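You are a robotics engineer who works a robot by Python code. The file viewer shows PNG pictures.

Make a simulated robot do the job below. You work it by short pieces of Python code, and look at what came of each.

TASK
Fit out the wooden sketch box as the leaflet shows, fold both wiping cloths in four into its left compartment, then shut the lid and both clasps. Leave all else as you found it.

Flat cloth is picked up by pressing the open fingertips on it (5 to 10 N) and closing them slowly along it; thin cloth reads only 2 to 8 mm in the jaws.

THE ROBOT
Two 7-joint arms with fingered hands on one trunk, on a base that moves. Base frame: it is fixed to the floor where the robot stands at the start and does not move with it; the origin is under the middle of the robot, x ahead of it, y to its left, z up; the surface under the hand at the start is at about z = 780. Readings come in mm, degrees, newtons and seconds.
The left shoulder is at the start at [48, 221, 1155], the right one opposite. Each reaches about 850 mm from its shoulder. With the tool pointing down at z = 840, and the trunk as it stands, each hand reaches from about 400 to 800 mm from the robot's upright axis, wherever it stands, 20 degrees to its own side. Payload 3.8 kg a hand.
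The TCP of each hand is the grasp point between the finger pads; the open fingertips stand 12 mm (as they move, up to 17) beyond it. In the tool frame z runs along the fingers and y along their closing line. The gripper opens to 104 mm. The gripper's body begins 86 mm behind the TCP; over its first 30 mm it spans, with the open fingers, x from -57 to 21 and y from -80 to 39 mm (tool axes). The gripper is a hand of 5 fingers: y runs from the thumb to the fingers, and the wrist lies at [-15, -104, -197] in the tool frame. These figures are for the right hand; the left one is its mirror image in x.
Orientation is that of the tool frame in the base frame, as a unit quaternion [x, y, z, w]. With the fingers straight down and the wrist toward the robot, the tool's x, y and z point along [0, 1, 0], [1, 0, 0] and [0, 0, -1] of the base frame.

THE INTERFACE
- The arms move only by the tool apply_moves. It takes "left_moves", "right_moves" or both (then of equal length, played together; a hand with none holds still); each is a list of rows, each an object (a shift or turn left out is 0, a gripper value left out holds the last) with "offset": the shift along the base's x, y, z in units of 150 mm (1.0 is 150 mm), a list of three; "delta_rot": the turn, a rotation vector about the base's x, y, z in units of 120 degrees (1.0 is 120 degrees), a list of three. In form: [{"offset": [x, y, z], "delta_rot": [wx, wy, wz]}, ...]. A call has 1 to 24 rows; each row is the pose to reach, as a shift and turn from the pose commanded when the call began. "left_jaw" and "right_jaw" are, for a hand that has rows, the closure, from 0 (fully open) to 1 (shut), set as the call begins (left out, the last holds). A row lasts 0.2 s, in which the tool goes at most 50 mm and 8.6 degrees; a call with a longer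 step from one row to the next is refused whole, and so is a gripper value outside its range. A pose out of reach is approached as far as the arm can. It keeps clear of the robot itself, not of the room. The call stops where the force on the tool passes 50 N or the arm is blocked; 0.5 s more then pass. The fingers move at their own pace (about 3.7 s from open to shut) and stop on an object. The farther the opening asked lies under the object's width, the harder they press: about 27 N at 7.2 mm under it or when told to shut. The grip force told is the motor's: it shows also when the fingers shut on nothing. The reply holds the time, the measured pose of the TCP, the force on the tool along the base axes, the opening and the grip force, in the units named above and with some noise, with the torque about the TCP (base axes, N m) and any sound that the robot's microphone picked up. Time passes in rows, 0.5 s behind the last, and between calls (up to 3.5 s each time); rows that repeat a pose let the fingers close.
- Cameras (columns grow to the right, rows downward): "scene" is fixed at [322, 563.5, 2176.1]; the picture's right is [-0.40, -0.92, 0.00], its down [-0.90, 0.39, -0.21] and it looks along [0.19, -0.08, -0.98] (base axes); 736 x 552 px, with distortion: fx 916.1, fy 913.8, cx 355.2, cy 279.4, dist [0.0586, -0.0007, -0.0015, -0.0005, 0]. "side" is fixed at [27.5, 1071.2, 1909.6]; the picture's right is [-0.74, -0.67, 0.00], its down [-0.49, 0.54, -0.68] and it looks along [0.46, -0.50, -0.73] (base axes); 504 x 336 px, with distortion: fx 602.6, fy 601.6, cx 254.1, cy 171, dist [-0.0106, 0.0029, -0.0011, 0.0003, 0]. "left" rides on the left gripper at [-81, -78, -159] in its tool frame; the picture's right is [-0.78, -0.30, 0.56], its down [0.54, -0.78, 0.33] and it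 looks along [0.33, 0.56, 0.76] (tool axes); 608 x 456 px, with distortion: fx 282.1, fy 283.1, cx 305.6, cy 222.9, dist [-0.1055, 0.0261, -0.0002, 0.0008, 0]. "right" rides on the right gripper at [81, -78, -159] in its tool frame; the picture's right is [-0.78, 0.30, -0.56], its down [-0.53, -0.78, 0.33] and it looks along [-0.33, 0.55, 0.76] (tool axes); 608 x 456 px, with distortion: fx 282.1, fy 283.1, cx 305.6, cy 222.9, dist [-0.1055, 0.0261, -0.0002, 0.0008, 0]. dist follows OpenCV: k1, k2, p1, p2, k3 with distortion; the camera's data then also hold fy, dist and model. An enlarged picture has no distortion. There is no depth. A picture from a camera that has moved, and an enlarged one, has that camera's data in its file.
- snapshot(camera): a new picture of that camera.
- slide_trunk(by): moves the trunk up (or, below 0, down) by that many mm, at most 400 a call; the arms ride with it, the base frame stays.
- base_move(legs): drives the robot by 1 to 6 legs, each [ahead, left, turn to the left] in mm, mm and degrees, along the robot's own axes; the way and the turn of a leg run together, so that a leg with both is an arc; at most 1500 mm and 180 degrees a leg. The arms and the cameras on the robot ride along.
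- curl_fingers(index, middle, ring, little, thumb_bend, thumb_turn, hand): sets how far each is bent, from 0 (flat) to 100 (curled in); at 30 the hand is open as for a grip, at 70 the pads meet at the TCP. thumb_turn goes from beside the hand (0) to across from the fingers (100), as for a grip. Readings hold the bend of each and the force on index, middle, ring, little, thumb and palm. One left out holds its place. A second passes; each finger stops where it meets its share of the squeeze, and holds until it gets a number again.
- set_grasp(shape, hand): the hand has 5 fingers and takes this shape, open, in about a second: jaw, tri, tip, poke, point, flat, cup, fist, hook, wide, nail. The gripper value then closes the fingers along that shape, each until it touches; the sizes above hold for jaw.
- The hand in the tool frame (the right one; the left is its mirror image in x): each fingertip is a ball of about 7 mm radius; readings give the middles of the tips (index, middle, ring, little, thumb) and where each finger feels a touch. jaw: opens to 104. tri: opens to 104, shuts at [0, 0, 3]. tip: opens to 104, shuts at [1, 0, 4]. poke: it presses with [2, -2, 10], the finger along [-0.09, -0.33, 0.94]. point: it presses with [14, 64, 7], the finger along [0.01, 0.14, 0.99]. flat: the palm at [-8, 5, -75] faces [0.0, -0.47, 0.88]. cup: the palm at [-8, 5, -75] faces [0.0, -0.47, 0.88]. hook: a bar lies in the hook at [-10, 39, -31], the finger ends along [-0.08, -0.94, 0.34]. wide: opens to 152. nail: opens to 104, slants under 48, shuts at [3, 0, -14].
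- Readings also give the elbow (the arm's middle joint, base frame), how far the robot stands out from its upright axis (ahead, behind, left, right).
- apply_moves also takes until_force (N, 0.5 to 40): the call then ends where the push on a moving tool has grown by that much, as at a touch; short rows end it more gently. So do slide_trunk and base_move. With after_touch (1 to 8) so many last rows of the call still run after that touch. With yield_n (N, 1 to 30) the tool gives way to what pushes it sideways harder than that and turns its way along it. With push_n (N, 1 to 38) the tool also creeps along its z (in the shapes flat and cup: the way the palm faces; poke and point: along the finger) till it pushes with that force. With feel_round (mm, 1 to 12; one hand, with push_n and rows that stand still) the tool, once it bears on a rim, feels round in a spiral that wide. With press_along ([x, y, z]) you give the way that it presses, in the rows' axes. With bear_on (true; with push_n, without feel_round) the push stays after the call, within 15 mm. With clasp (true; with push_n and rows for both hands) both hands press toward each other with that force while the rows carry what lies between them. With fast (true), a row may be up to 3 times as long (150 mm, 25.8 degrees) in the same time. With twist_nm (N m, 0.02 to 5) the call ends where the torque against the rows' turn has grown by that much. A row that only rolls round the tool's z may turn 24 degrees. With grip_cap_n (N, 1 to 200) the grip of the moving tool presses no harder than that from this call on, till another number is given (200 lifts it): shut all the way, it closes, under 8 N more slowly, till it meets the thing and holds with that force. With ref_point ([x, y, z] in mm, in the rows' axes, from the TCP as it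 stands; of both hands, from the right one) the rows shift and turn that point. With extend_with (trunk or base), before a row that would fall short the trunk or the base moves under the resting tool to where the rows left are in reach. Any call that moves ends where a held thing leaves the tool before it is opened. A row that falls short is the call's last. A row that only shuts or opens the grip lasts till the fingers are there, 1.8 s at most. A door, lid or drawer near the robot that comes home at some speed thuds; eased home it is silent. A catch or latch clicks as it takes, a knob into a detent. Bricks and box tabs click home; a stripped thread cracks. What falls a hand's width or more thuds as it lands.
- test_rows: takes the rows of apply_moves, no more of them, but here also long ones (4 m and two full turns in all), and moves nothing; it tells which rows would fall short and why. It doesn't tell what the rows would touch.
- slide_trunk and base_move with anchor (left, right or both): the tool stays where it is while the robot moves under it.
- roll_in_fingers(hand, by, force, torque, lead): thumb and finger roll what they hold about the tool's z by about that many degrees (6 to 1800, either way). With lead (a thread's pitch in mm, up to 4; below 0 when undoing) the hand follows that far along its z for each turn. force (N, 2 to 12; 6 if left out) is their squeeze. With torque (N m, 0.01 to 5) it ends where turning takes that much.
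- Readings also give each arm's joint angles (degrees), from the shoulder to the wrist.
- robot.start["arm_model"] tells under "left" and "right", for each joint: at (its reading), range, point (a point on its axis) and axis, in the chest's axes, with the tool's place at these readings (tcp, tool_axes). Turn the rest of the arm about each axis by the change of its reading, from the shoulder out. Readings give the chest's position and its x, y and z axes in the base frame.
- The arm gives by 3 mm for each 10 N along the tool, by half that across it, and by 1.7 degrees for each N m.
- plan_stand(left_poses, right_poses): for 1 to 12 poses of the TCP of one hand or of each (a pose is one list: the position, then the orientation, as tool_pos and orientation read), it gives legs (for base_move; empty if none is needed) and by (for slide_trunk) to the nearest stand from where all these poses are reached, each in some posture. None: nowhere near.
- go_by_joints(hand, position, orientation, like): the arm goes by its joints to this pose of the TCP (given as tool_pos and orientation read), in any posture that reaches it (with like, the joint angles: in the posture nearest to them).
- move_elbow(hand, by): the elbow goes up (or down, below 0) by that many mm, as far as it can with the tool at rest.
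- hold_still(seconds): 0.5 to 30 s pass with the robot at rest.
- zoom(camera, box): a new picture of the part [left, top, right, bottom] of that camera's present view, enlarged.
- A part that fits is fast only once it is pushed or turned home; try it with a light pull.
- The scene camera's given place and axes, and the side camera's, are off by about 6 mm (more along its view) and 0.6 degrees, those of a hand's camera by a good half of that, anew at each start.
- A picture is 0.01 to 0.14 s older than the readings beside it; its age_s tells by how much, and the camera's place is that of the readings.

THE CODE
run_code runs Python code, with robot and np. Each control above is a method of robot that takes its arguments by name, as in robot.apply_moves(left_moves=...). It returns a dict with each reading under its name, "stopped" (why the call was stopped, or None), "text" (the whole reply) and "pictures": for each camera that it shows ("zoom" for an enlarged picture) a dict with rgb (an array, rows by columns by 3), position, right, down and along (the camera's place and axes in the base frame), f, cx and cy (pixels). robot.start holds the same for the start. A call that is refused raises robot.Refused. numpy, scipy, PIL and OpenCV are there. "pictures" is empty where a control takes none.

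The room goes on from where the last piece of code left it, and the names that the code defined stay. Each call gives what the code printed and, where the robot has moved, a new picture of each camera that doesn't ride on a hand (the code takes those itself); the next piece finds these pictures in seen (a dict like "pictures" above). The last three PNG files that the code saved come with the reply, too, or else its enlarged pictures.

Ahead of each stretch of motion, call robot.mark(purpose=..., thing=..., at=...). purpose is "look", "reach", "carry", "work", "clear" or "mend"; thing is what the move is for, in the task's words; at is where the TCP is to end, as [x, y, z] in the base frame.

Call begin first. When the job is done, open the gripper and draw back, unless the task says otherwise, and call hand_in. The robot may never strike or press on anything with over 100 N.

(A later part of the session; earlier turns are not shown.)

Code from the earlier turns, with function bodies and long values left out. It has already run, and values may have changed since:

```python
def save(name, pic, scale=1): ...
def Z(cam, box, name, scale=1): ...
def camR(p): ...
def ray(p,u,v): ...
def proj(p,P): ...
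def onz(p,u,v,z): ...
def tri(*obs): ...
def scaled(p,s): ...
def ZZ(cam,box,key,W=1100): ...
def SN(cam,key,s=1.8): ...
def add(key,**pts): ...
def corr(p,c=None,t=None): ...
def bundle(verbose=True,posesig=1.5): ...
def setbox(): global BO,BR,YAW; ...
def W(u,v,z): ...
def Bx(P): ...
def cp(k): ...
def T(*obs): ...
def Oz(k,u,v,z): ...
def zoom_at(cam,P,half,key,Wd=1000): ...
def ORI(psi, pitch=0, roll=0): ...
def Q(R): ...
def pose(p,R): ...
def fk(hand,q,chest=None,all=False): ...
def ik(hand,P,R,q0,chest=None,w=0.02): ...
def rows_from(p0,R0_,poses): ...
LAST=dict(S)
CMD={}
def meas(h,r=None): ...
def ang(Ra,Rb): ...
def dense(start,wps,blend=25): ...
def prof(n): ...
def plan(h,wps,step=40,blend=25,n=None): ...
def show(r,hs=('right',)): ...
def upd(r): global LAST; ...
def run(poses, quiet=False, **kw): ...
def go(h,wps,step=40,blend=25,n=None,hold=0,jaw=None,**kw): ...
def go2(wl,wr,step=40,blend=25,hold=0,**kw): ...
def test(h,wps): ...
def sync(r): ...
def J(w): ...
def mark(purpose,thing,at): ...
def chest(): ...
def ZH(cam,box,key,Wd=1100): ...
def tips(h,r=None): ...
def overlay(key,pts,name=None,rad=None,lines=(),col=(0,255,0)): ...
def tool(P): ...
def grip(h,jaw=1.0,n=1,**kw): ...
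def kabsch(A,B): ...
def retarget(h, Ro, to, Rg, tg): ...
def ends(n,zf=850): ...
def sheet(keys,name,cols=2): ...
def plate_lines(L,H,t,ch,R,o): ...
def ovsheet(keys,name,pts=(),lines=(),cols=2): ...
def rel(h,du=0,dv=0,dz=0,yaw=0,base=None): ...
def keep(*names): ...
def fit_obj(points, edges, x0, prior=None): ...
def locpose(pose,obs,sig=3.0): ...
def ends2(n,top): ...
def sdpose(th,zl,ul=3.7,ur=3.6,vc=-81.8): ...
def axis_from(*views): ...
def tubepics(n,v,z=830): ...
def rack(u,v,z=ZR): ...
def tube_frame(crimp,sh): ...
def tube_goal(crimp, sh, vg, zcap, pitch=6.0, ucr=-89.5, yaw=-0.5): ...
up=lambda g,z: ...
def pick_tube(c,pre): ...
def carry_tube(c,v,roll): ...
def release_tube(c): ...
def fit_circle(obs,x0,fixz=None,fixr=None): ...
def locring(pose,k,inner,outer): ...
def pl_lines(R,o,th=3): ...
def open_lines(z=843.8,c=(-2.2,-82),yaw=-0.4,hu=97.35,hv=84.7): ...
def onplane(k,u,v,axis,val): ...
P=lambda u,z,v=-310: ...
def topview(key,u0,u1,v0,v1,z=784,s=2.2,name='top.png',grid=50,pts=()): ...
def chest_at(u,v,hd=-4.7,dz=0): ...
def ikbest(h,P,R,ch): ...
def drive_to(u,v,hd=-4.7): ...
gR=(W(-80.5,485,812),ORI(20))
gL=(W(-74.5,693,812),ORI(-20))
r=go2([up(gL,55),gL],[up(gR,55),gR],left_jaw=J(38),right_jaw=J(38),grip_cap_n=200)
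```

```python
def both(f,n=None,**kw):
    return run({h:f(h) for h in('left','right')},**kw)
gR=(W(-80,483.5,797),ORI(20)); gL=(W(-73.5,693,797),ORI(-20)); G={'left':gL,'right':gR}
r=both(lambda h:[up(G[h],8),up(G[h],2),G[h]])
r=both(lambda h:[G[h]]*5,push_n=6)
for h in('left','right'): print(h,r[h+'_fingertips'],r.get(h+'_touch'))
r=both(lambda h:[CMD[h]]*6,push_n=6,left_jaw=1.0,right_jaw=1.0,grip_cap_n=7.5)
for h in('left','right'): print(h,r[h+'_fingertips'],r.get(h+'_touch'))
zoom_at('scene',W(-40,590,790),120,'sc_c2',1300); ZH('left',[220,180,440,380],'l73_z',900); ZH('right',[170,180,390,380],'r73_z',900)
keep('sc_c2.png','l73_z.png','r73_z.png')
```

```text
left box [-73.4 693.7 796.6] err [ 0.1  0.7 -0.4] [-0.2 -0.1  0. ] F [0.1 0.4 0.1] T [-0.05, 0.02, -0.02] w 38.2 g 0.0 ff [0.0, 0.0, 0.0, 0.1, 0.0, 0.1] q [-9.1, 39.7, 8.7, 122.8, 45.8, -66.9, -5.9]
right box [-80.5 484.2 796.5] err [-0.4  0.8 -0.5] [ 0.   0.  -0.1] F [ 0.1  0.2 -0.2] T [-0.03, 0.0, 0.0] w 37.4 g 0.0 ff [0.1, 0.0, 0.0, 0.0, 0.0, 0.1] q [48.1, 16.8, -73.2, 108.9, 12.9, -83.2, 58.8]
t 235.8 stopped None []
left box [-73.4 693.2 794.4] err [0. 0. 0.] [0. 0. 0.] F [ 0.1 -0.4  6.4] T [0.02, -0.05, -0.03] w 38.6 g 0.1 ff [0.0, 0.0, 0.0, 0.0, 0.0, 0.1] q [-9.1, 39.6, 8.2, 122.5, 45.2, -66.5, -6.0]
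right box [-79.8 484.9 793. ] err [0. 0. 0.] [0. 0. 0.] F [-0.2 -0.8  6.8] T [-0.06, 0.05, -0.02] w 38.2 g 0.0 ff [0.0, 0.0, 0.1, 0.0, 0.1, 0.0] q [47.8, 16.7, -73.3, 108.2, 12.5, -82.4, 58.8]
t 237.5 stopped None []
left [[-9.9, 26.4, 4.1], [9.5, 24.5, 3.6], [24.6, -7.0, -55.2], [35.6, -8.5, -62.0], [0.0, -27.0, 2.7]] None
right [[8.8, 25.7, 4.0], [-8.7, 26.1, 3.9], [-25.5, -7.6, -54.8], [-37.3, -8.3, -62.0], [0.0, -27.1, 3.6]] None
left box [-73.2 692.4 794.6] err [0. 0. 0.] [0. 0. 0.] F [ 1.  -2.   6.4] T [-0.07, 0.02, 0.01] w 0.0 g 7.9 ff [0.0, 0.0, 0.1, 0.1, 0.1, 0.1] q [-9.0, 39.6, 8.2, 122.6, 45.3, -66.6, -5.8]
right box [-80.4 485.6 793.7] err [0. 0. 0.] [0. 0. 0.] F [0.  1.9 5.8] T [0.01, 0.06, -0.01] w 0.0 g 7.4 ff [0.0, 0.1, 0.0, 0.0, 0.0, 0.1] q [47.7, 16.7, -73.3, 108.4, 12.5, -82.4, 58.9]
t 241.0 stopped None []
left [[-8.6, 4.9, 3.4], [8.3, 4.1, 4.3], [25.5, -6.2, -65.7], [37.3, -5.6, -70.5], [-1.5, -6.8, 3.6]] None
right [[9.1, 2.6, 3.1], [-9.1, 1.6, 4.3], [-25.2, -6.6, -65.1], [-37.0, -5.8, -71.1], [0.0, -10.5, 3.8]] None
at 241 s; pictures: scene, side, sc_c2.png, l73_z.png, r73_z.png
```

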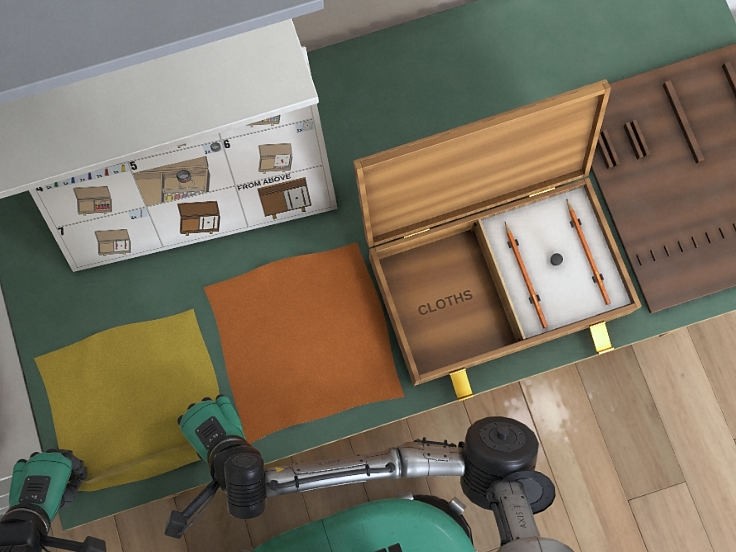

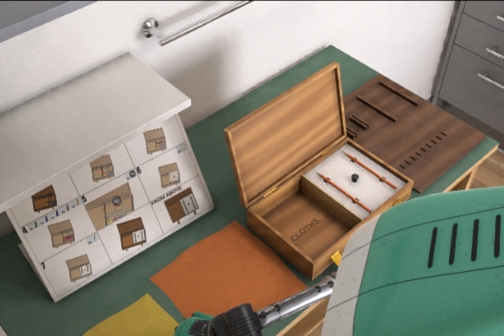

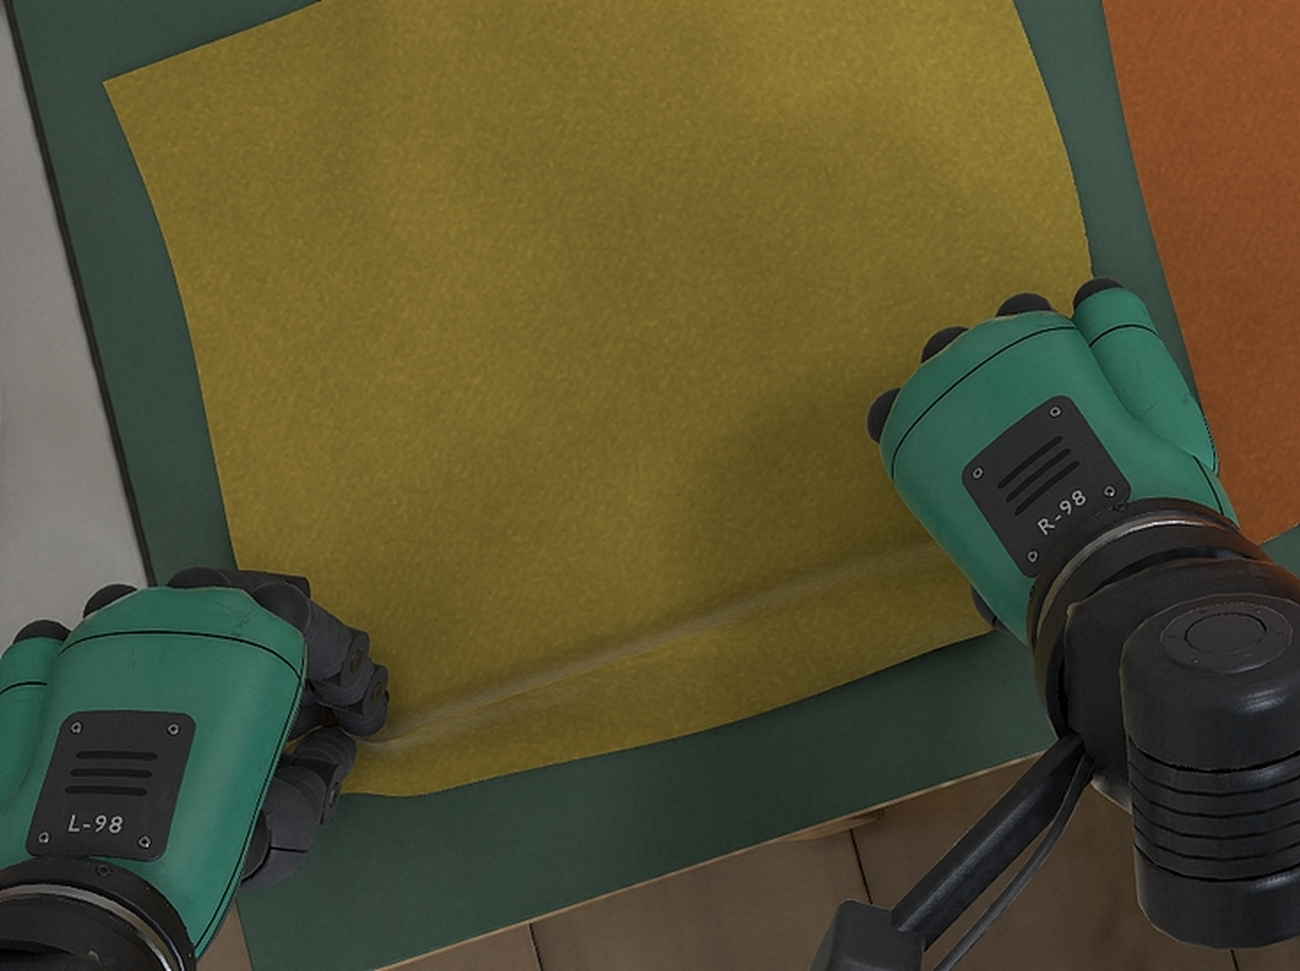

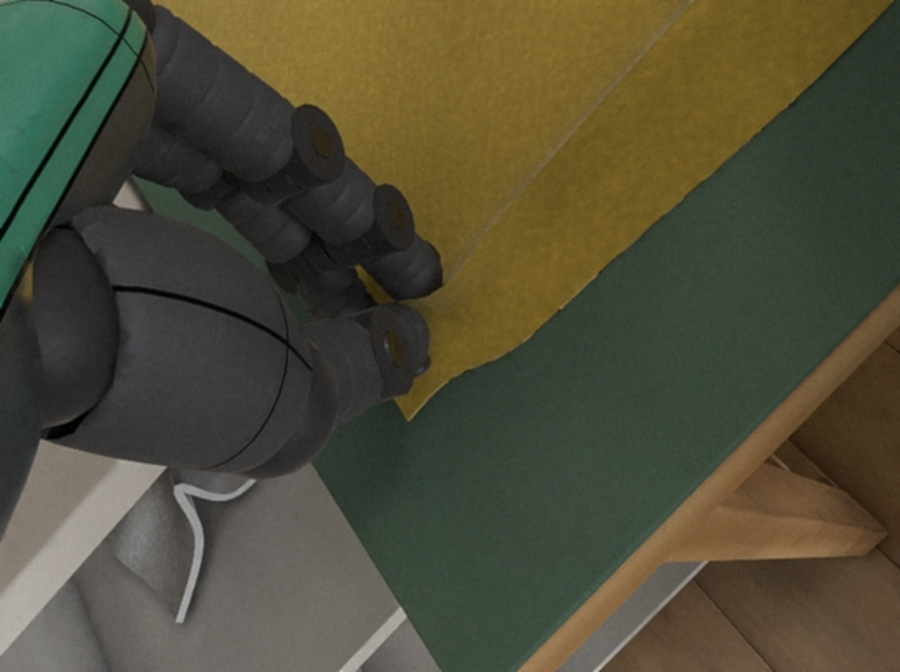

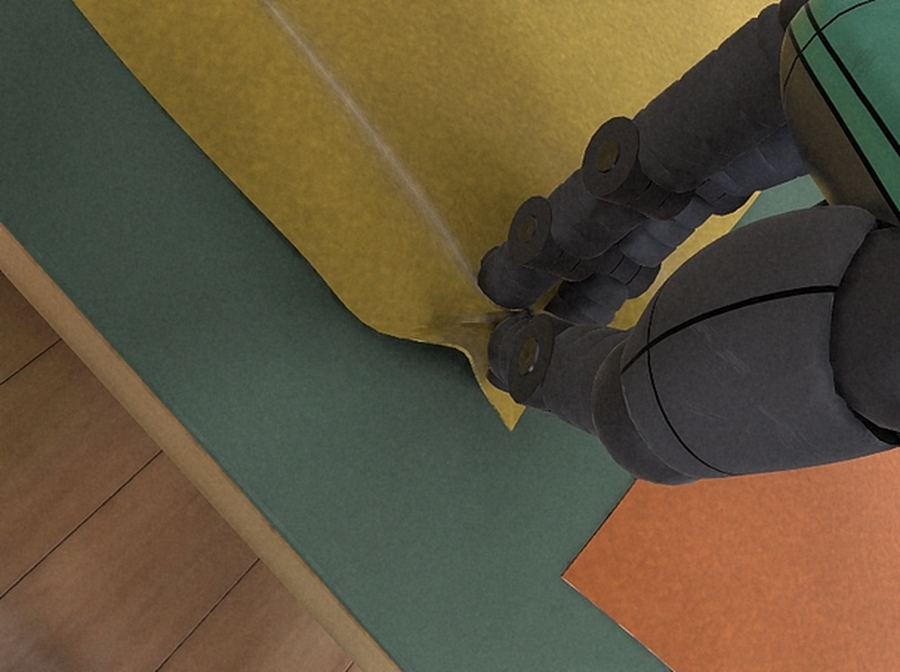

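```python
print('BL',Oz('sc_c2',102,82,783.5))
mark('work','wiping cloth',W(70,482,800))
RL,RR=ORI(-20),ORI(20)
r=go2([(W(-66,692,812),RL),(W(-5,689.5,866),RL)],[(W(-73,485,811),RR),(W(-12,482.5,865),RR)],step=14,blend=15,grip_cap_n=200)
for h in('left','right'): print(h,r[h+'_fingertips'])
zoom_at('scene',W(10,590,790),120,'sc_c3',1300); SN('left','l74_full'); SN('right','r74_full')
keep('sc_c3.png','l74_full.png','r74_full.png')
```

```text
BL [120.6 706.6 783.5]
left box [ -4.8 690.1 862.9] err [ 0.2  0.6 -3.1] [-0.1  0.1 -0.1] F [-0.3 -2.3  0.1] T [-0.04, 0.0, 0.01] w 0.0 g 26.9 ff [0.0, 0.0, 0.0, 0.1, 0.0, 0.0] q [13.6, 42.5, -0.1, 114.9, 48.9, -76.9, -2.3]
right box [-11.6 481.8 861.1] err [ 0.3 -0.8 -3.9] [-0.4  0.3 -0.2] F [ 0.4  2.7 -0.3] T [-0.05, 0.0, -0.04] w 0.0 g 26.2 ff [0.1, 0.0, 0.1, 0.0, 0.0, 0.0] q [56.2, 13.0, -64.7, 101.6, 22.4, -85.3, 50.1]
t 243.3 stopped None []
left [[-8.9, 4.4, 2.8], [9.3, -0.6, 3.4], [24.8, -4.1, -65.3], [37.6, -4.8, -70.7], [-0.7, -5.1, 1.5]]
right [[9.0, 1.1, 2.7], [-9.4, 1.0, 3.9], [-25.9, -3.9, -64.7], [-37.0, -6.2, -71.3], [0.4, -7.0, 2.7]]
at 243 s; pictures: scene, side, sc_c3.png, l74_full.png, r74_full.png
```

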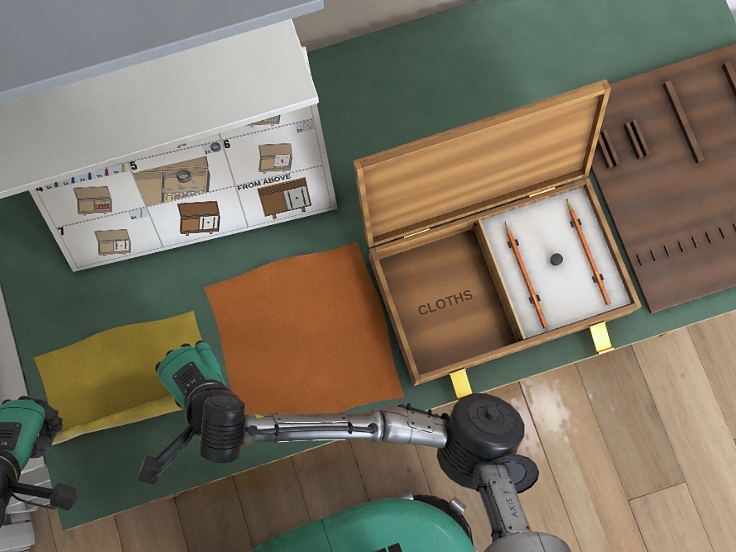

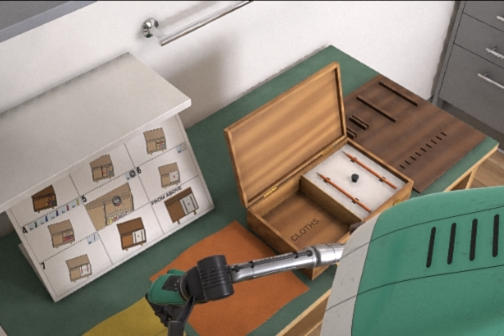

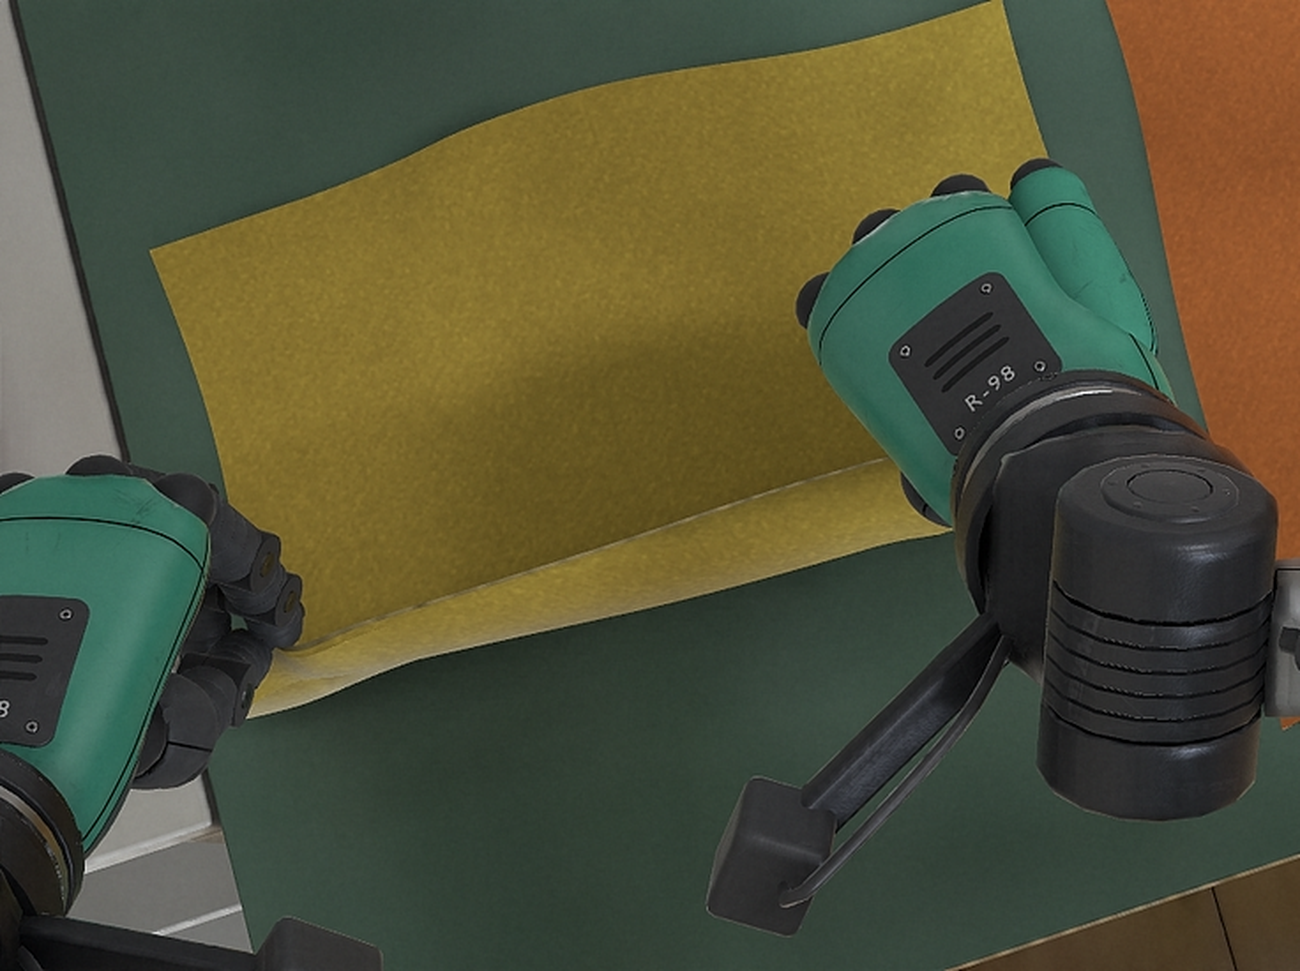

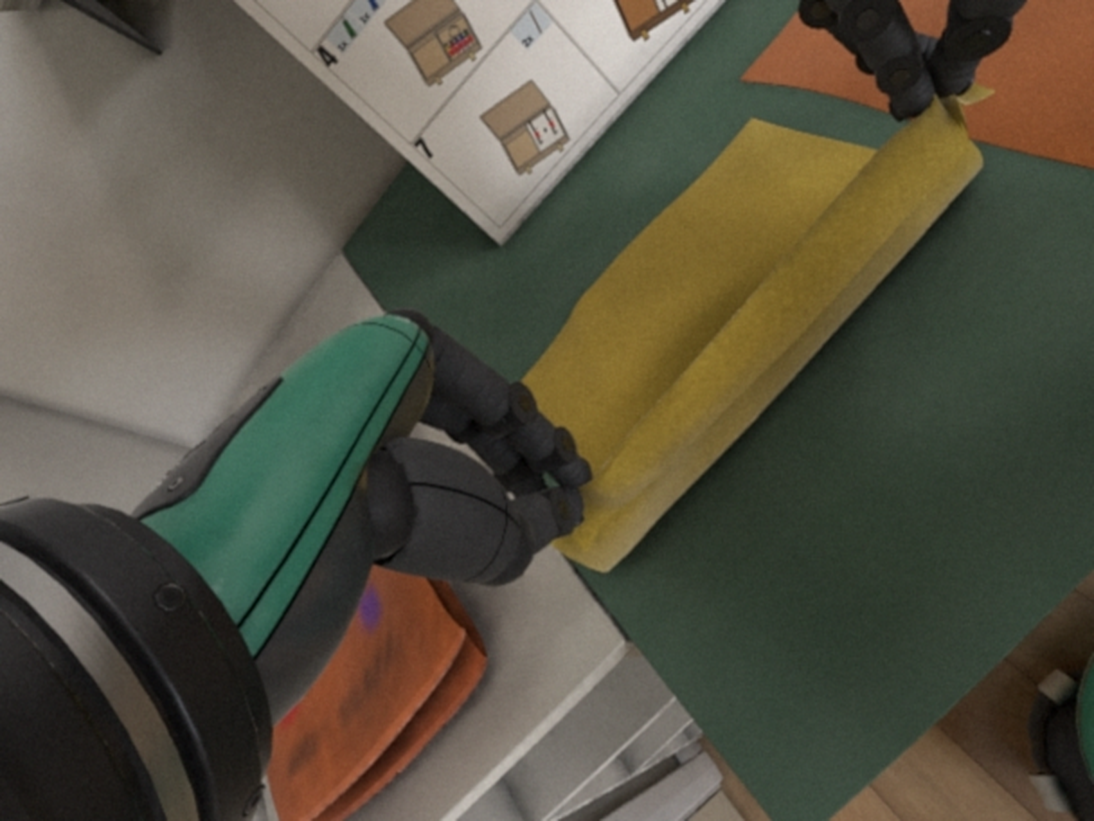

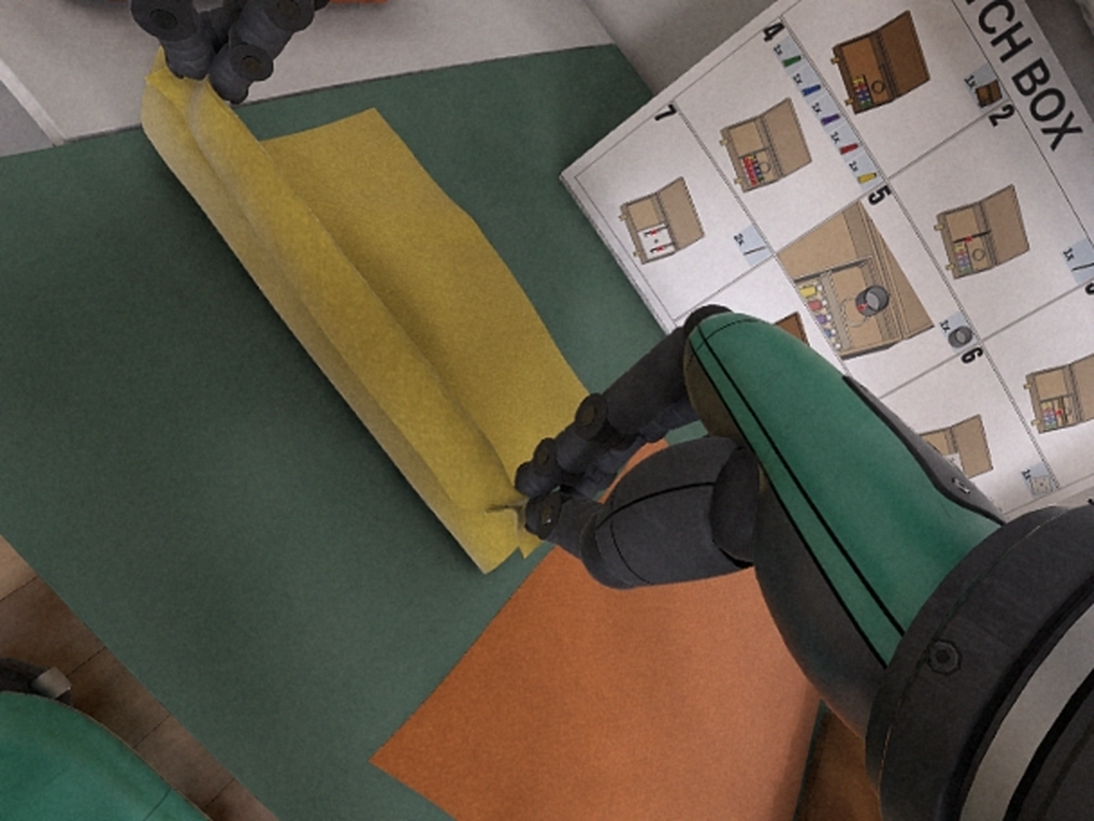

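```python
ZH('left',[270,0,600,340],'l74_z',1100); ZH('right',[40,0,360,340],'r74_z',1100); ZH('right',[240,240,330,330],'r74_z2',800)
print(Oz('sc_c3',150,250,783.5),Oz('sc_c3',1001,0,783.5))
keep('l74_z.png','r74_z.png','r74_z2.png')
```

```text
[121.7 706.3 783.5] [112.5 457.9 783.5]
at 243 s; pictures: l74_z.png, r74_z.png, r74_z2.png
```

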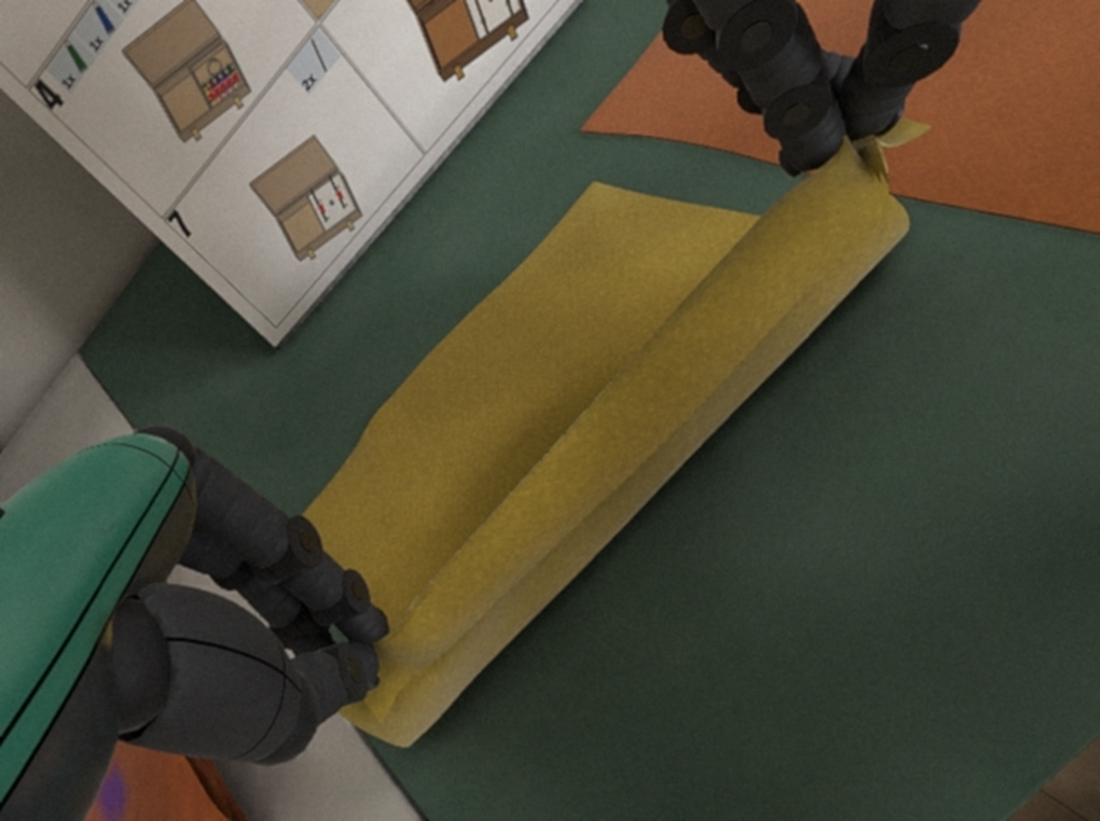

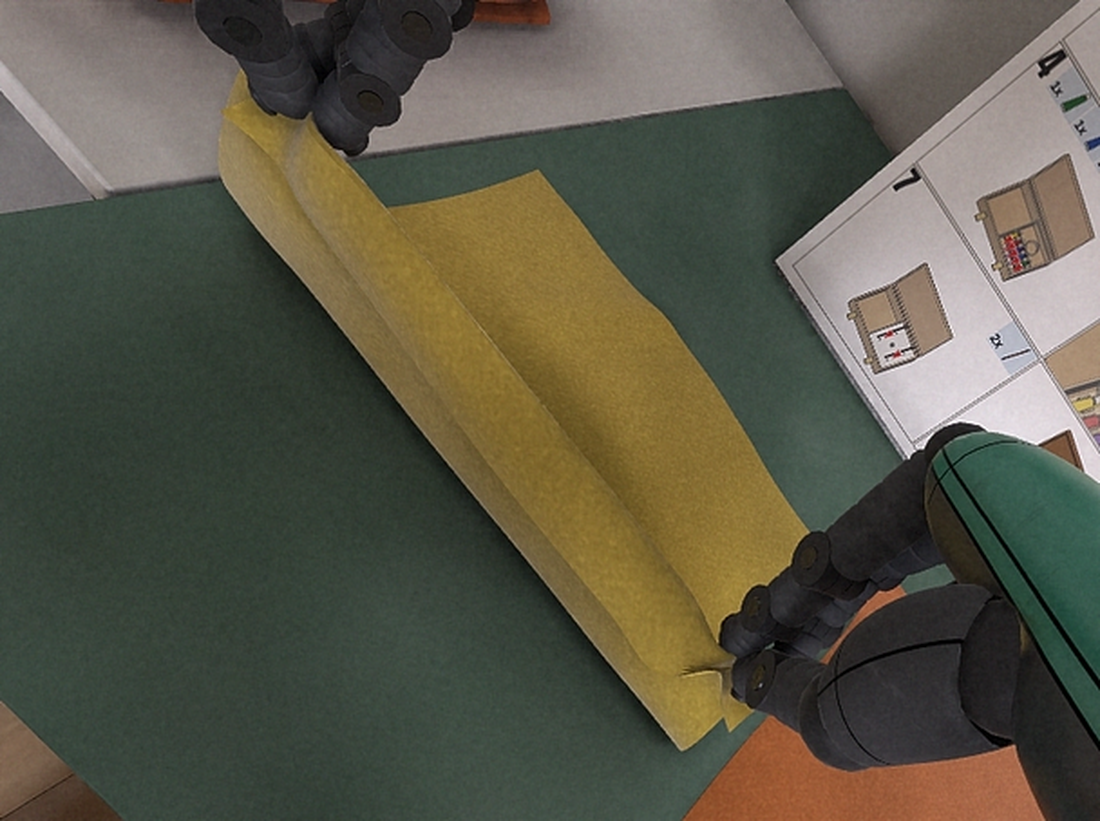

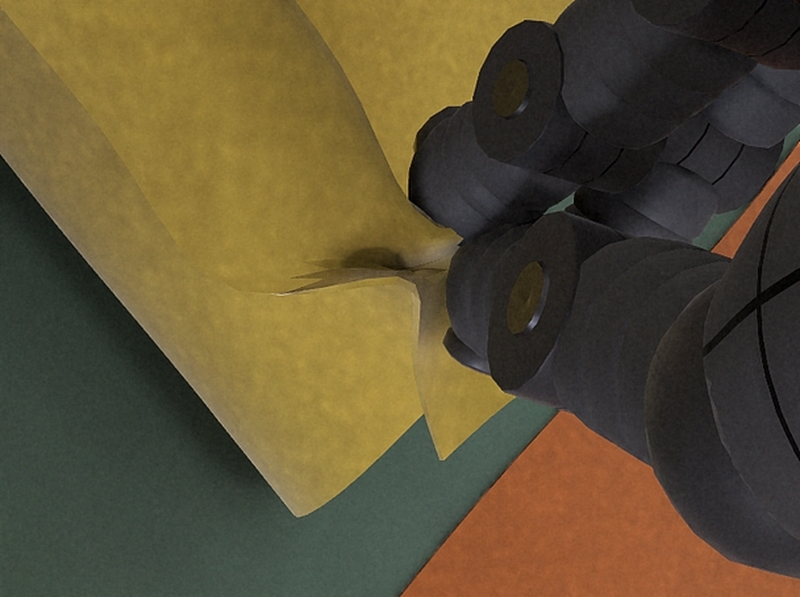

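```python
wl=[(W(-22,688,930),RL),(W(-42,688,1018),RL)]; wr=[(W(-29,484,930),RR),(W(-49,484,1018),RR)]
a=plan('left',wl,40,25,8); b=plan('right',wr,40,25,8)
print(robot.test_rows(left_moves=rows_from(*CMD['left'],a),right_moves=rows_from(*CMD['right'],b))['text'])
keep()
```

```text
every row is in reach
left fingertips at the last pose, as now bent (base frame): [[524.0, 940.0, 1011.0], [528.0, 958.0, 1012.0], [531.0, 974.0, 1080.0], [535.0, 986.0, 1086.0], [519.0, 951.0, 1013.0]]
right fingertips at the last pose, as now bent (base frame): [[499.0, 754.0, 1011.0], [504.0, 736.0, 1011.0], [503.0, 720.0, 1080.0], [505.0, 708.0, 1086.0], [494.0, 743.0, 1012.0]]
at 243 s; pictures: scene, side
```

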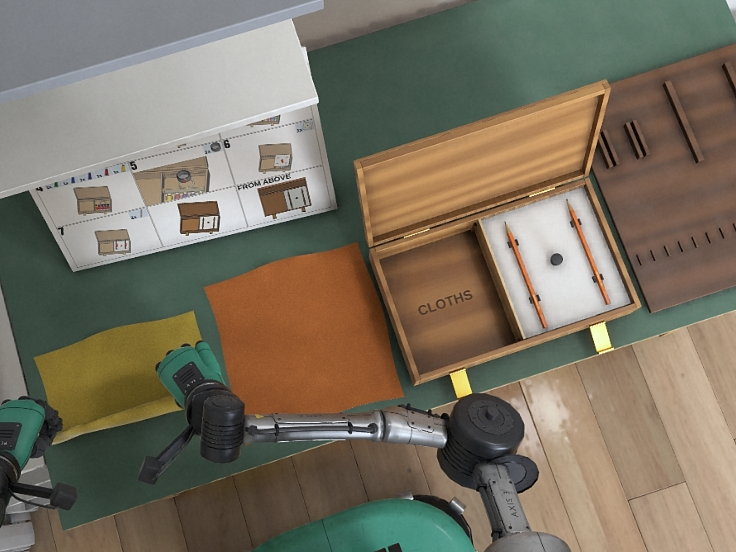

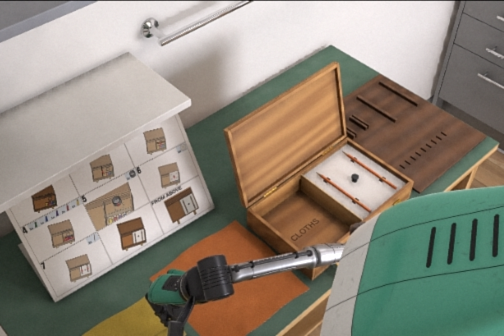

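```python
mark('work','wiping cloth',W(-45,484,1020))
wl=[(W(-22,688,930),RL),(W(-45,688,1021),RL)]; wr=[(W(-25,484,930),RR),(W(-45,484,1021),RR)]
r=go2(wl,wr,step=20)
zoom_at('scene',W(-30,590,900),130,'sc_c4',1200); SN('left','l75_full'); SN('right','r75_full')
keep('sc_c4.png','l75_full.png','r75_full.png')
```

```text
left box [ -45.2  688.9 1017.7] err [-0.2  0.9 -3.3] [-0.1  0.1  0. ] F [ 0.3 -0.9  0.1] T [-0.01, 0.06, 0.01] w 0.0 g 27.1 ff [0.0, 0.0, 0.0, 0.1, 0.1, 0.0] q [27.7, 49.7, 6.8, 125.4, 62.8, -98.0, 8.3]
right box [ -45.1  483.5 1017.3] err [-0.1 -0.5 -3.7] [-0.5  0.3 -0.2] F [ 0.4  0.8 -0.3] T [0.0, 0.03, 0.0] w 0.0 g 27.0 ff [0.0, 0.0, 0.0, 0.0, 0.1, 0.0] q [77.5, 12.0, -62.7, 109.5, 42.4, -101.3, 58.4]
t 245.8 stopped None []
at 247 s; pictures: scene, side, sc_c4.png, l75_full.png, r75_full.png
```

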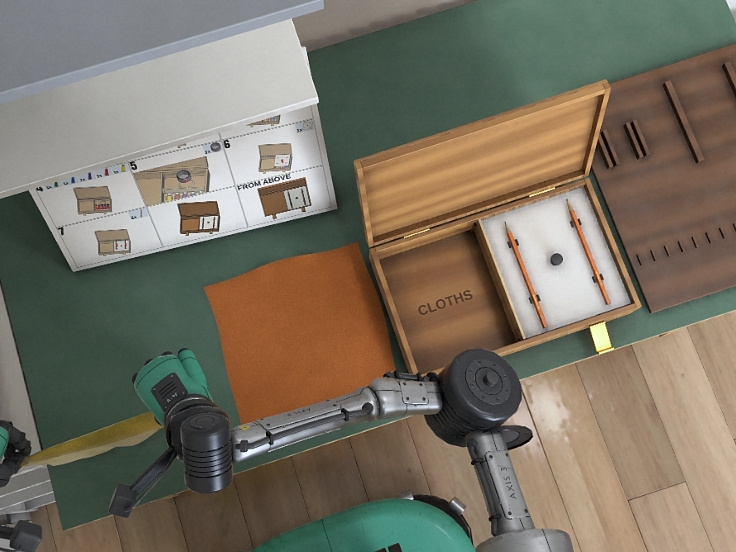

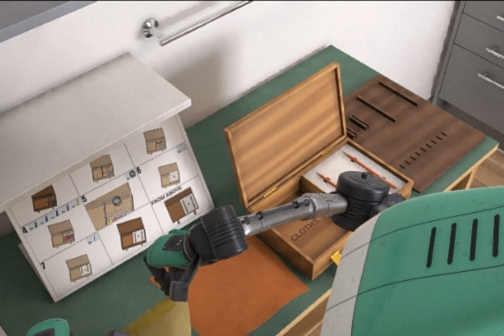

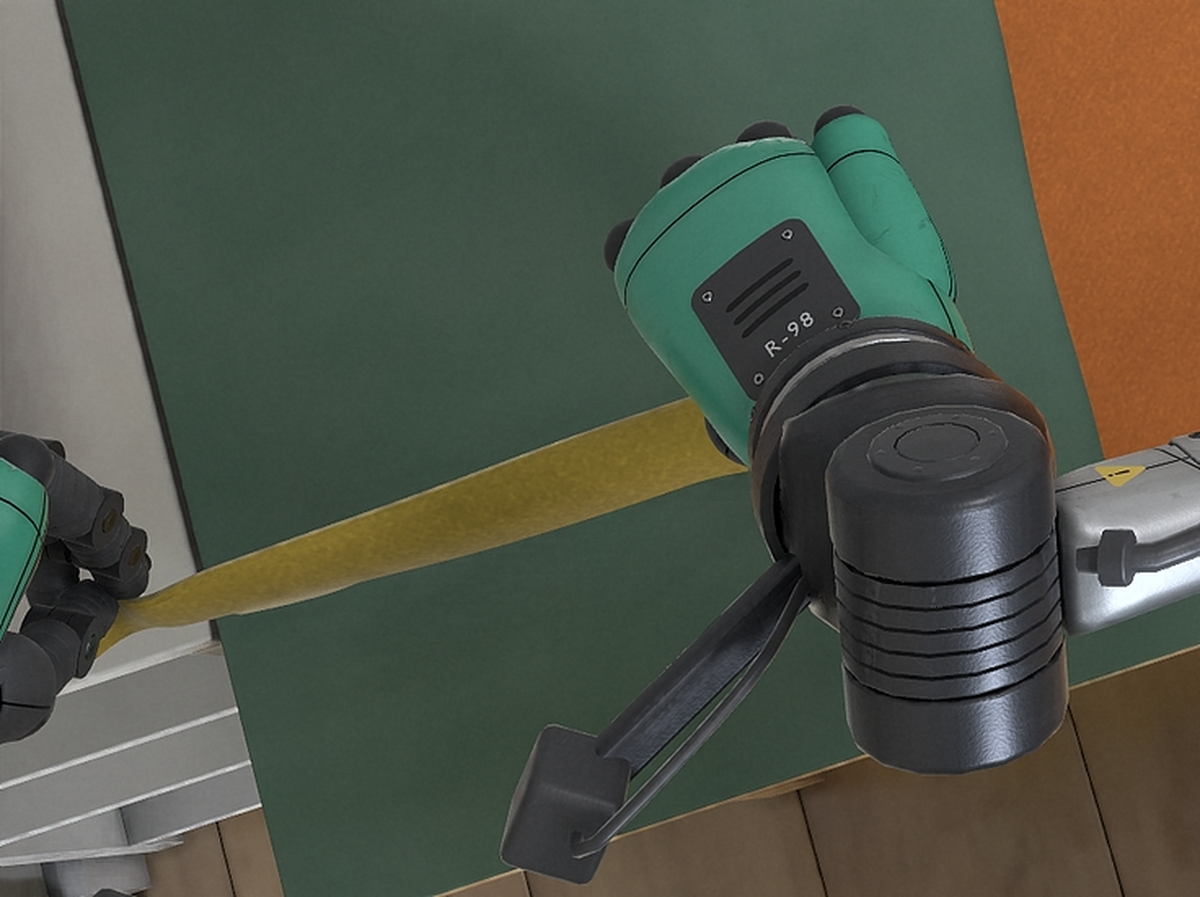

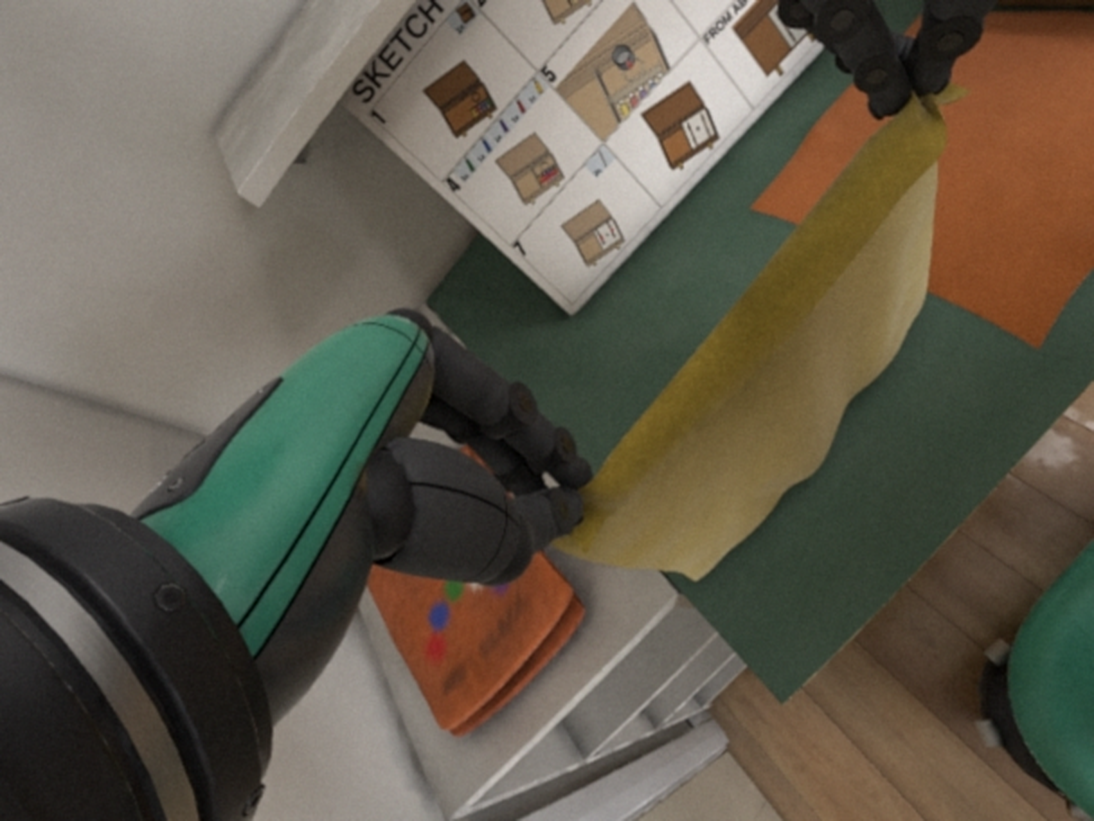

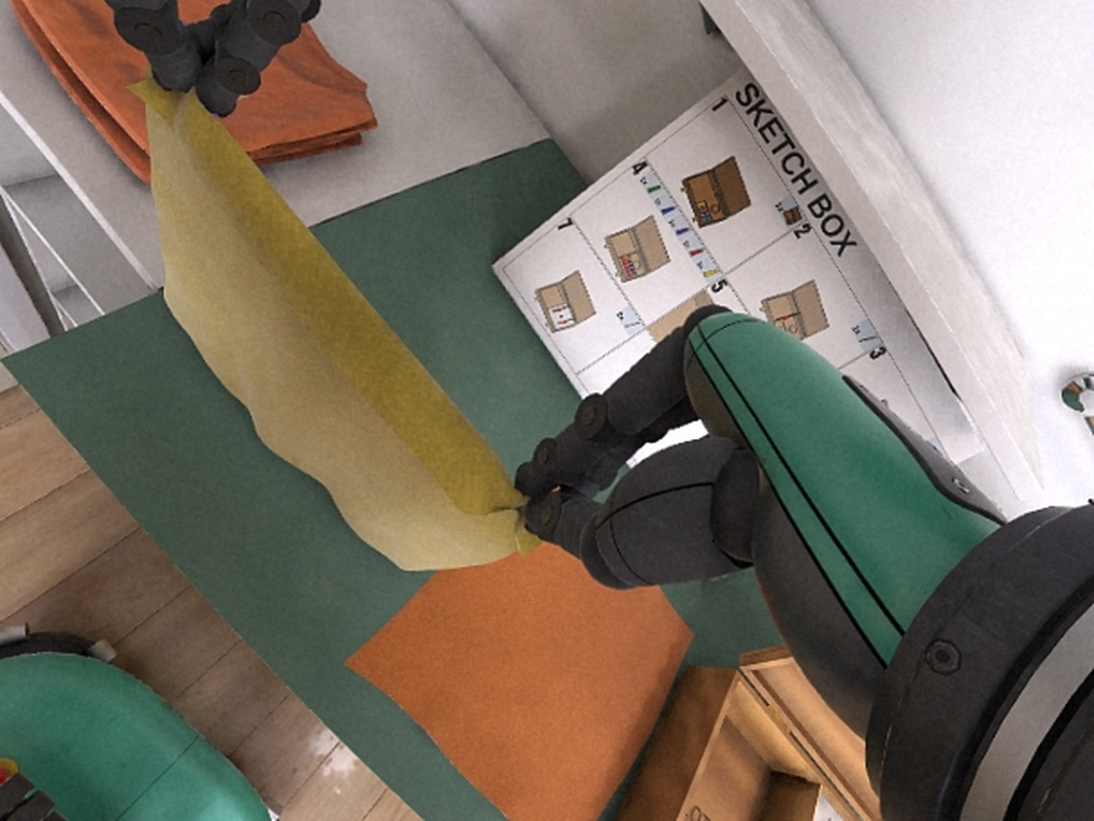

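```python
ZH('left',[350,100,560,340],'l76_z',900); ZH('right',[60,130,300,340],'r76_z',900)
print('left low',T(('l75_full',696,581),('r75_full',165,295)),'right low',T(('l75_full',925,305),('r75_full',403,570)),'mid',T(('l75_full',815,472),('r75_full',258,435)),T(('l75_full',850,403),('r75_full',326,488)))
print('top corners',T(('l75_full',549,545),('r75_full',131,86)),T(('l75_full',966,92),('r75_full',524,558)))
keep('l76_z.png','r76_z.png')
```

```text
left low (array([-45. , 713.8, 796.7]), [2.8, 2.8]) right low (array([-39.2, 457.3, 792.5]), [1.2, 1.2]) mid (array([-54.3, 598.7, 789.6]), [1.3, 1.3]) (array([-36.7, 540. , 771.3]), [0.3, 0.3])
top corners (array([-47.2, 712.3, 984.3]), [5.8, 5.8]) (array([-54.5, 463.4, 989. ]), [0.9, 0.9])
at 249 s; pictures: l76_z.png, r76_z.png
```

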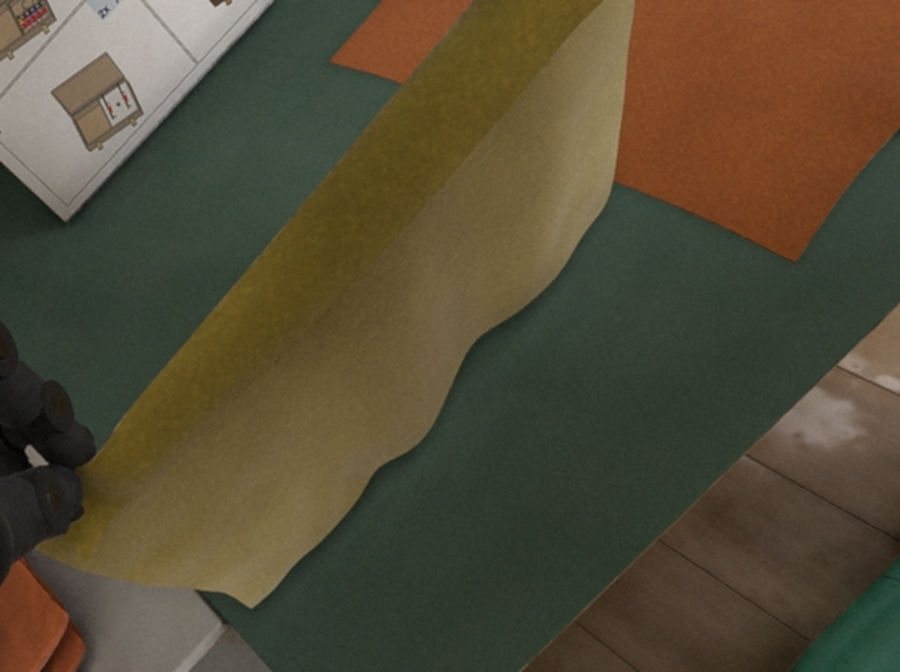

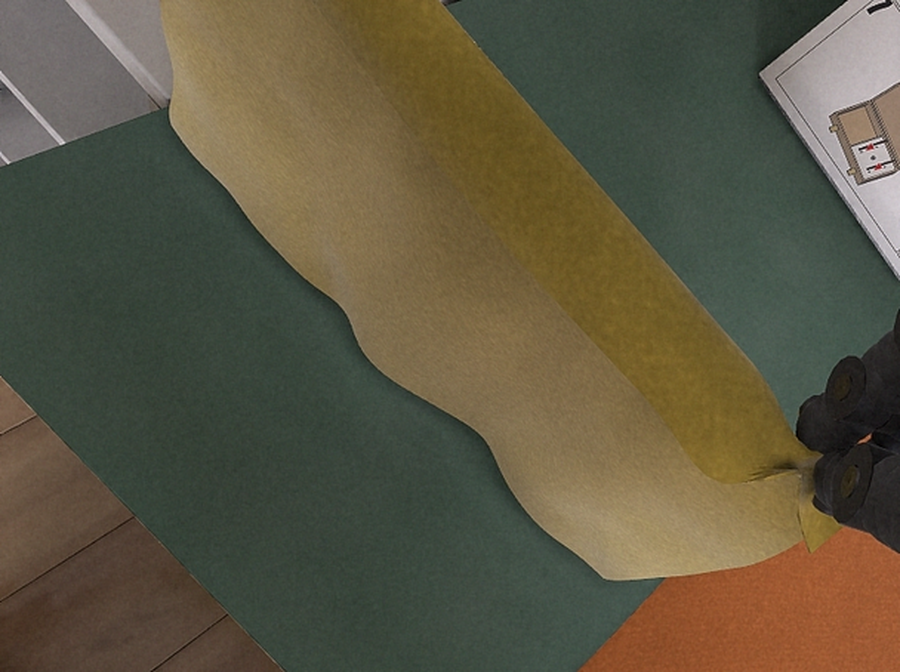

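```python
mark('work','wiping cloth',W(100,484,882))
path=[(-28,1007),(5,982),(100,882)]
r=go2([(W(u,688,z),RL) for u,z in path],[(W(u,484,z),RR) for u,z in path],step=18,blend=15)
zoom_at('scene',W(30,590,800),120,'sc_c5',1200); SN('left','l77_full'); SN('right','r77_full')
keep('sc_c5.png','l77_full.png','r77_full.png')
```

```text
left box [ 99.5 689.  878.6] err [-0.4  1.  -3.4] [-0.1  0.2  0. ] F [0.  0.  0.2] T [-0.05, 0.02, 0.0] w 0.0 g 27.3 ff [0.0, 0.0, 0.0, 0.0, 0.0, 0.1] q [39.2, 37.4, -15.1, 90.7, 48.0, -75.8, -6.8]
right box [100.5 482.4 878.3] err [ 0.3 -1.6 -3.7] [-0.5  0.3 -0.1] F [ 0.1  0.6 -0.2] T [-0.04, 0.0, -0.02] w 0.0 g 27.0 ff [0.0, 0.1, 0.1, 0.1, 0.1, 0.1] q [71.8, 8.0, -68.6, 75.2, 36.2, -71.4, 42.8]
t 251.6 stopped None []
at 252 s; pictures: scene, side, sc_c5.png, l77_full.png, r77_full.png
```

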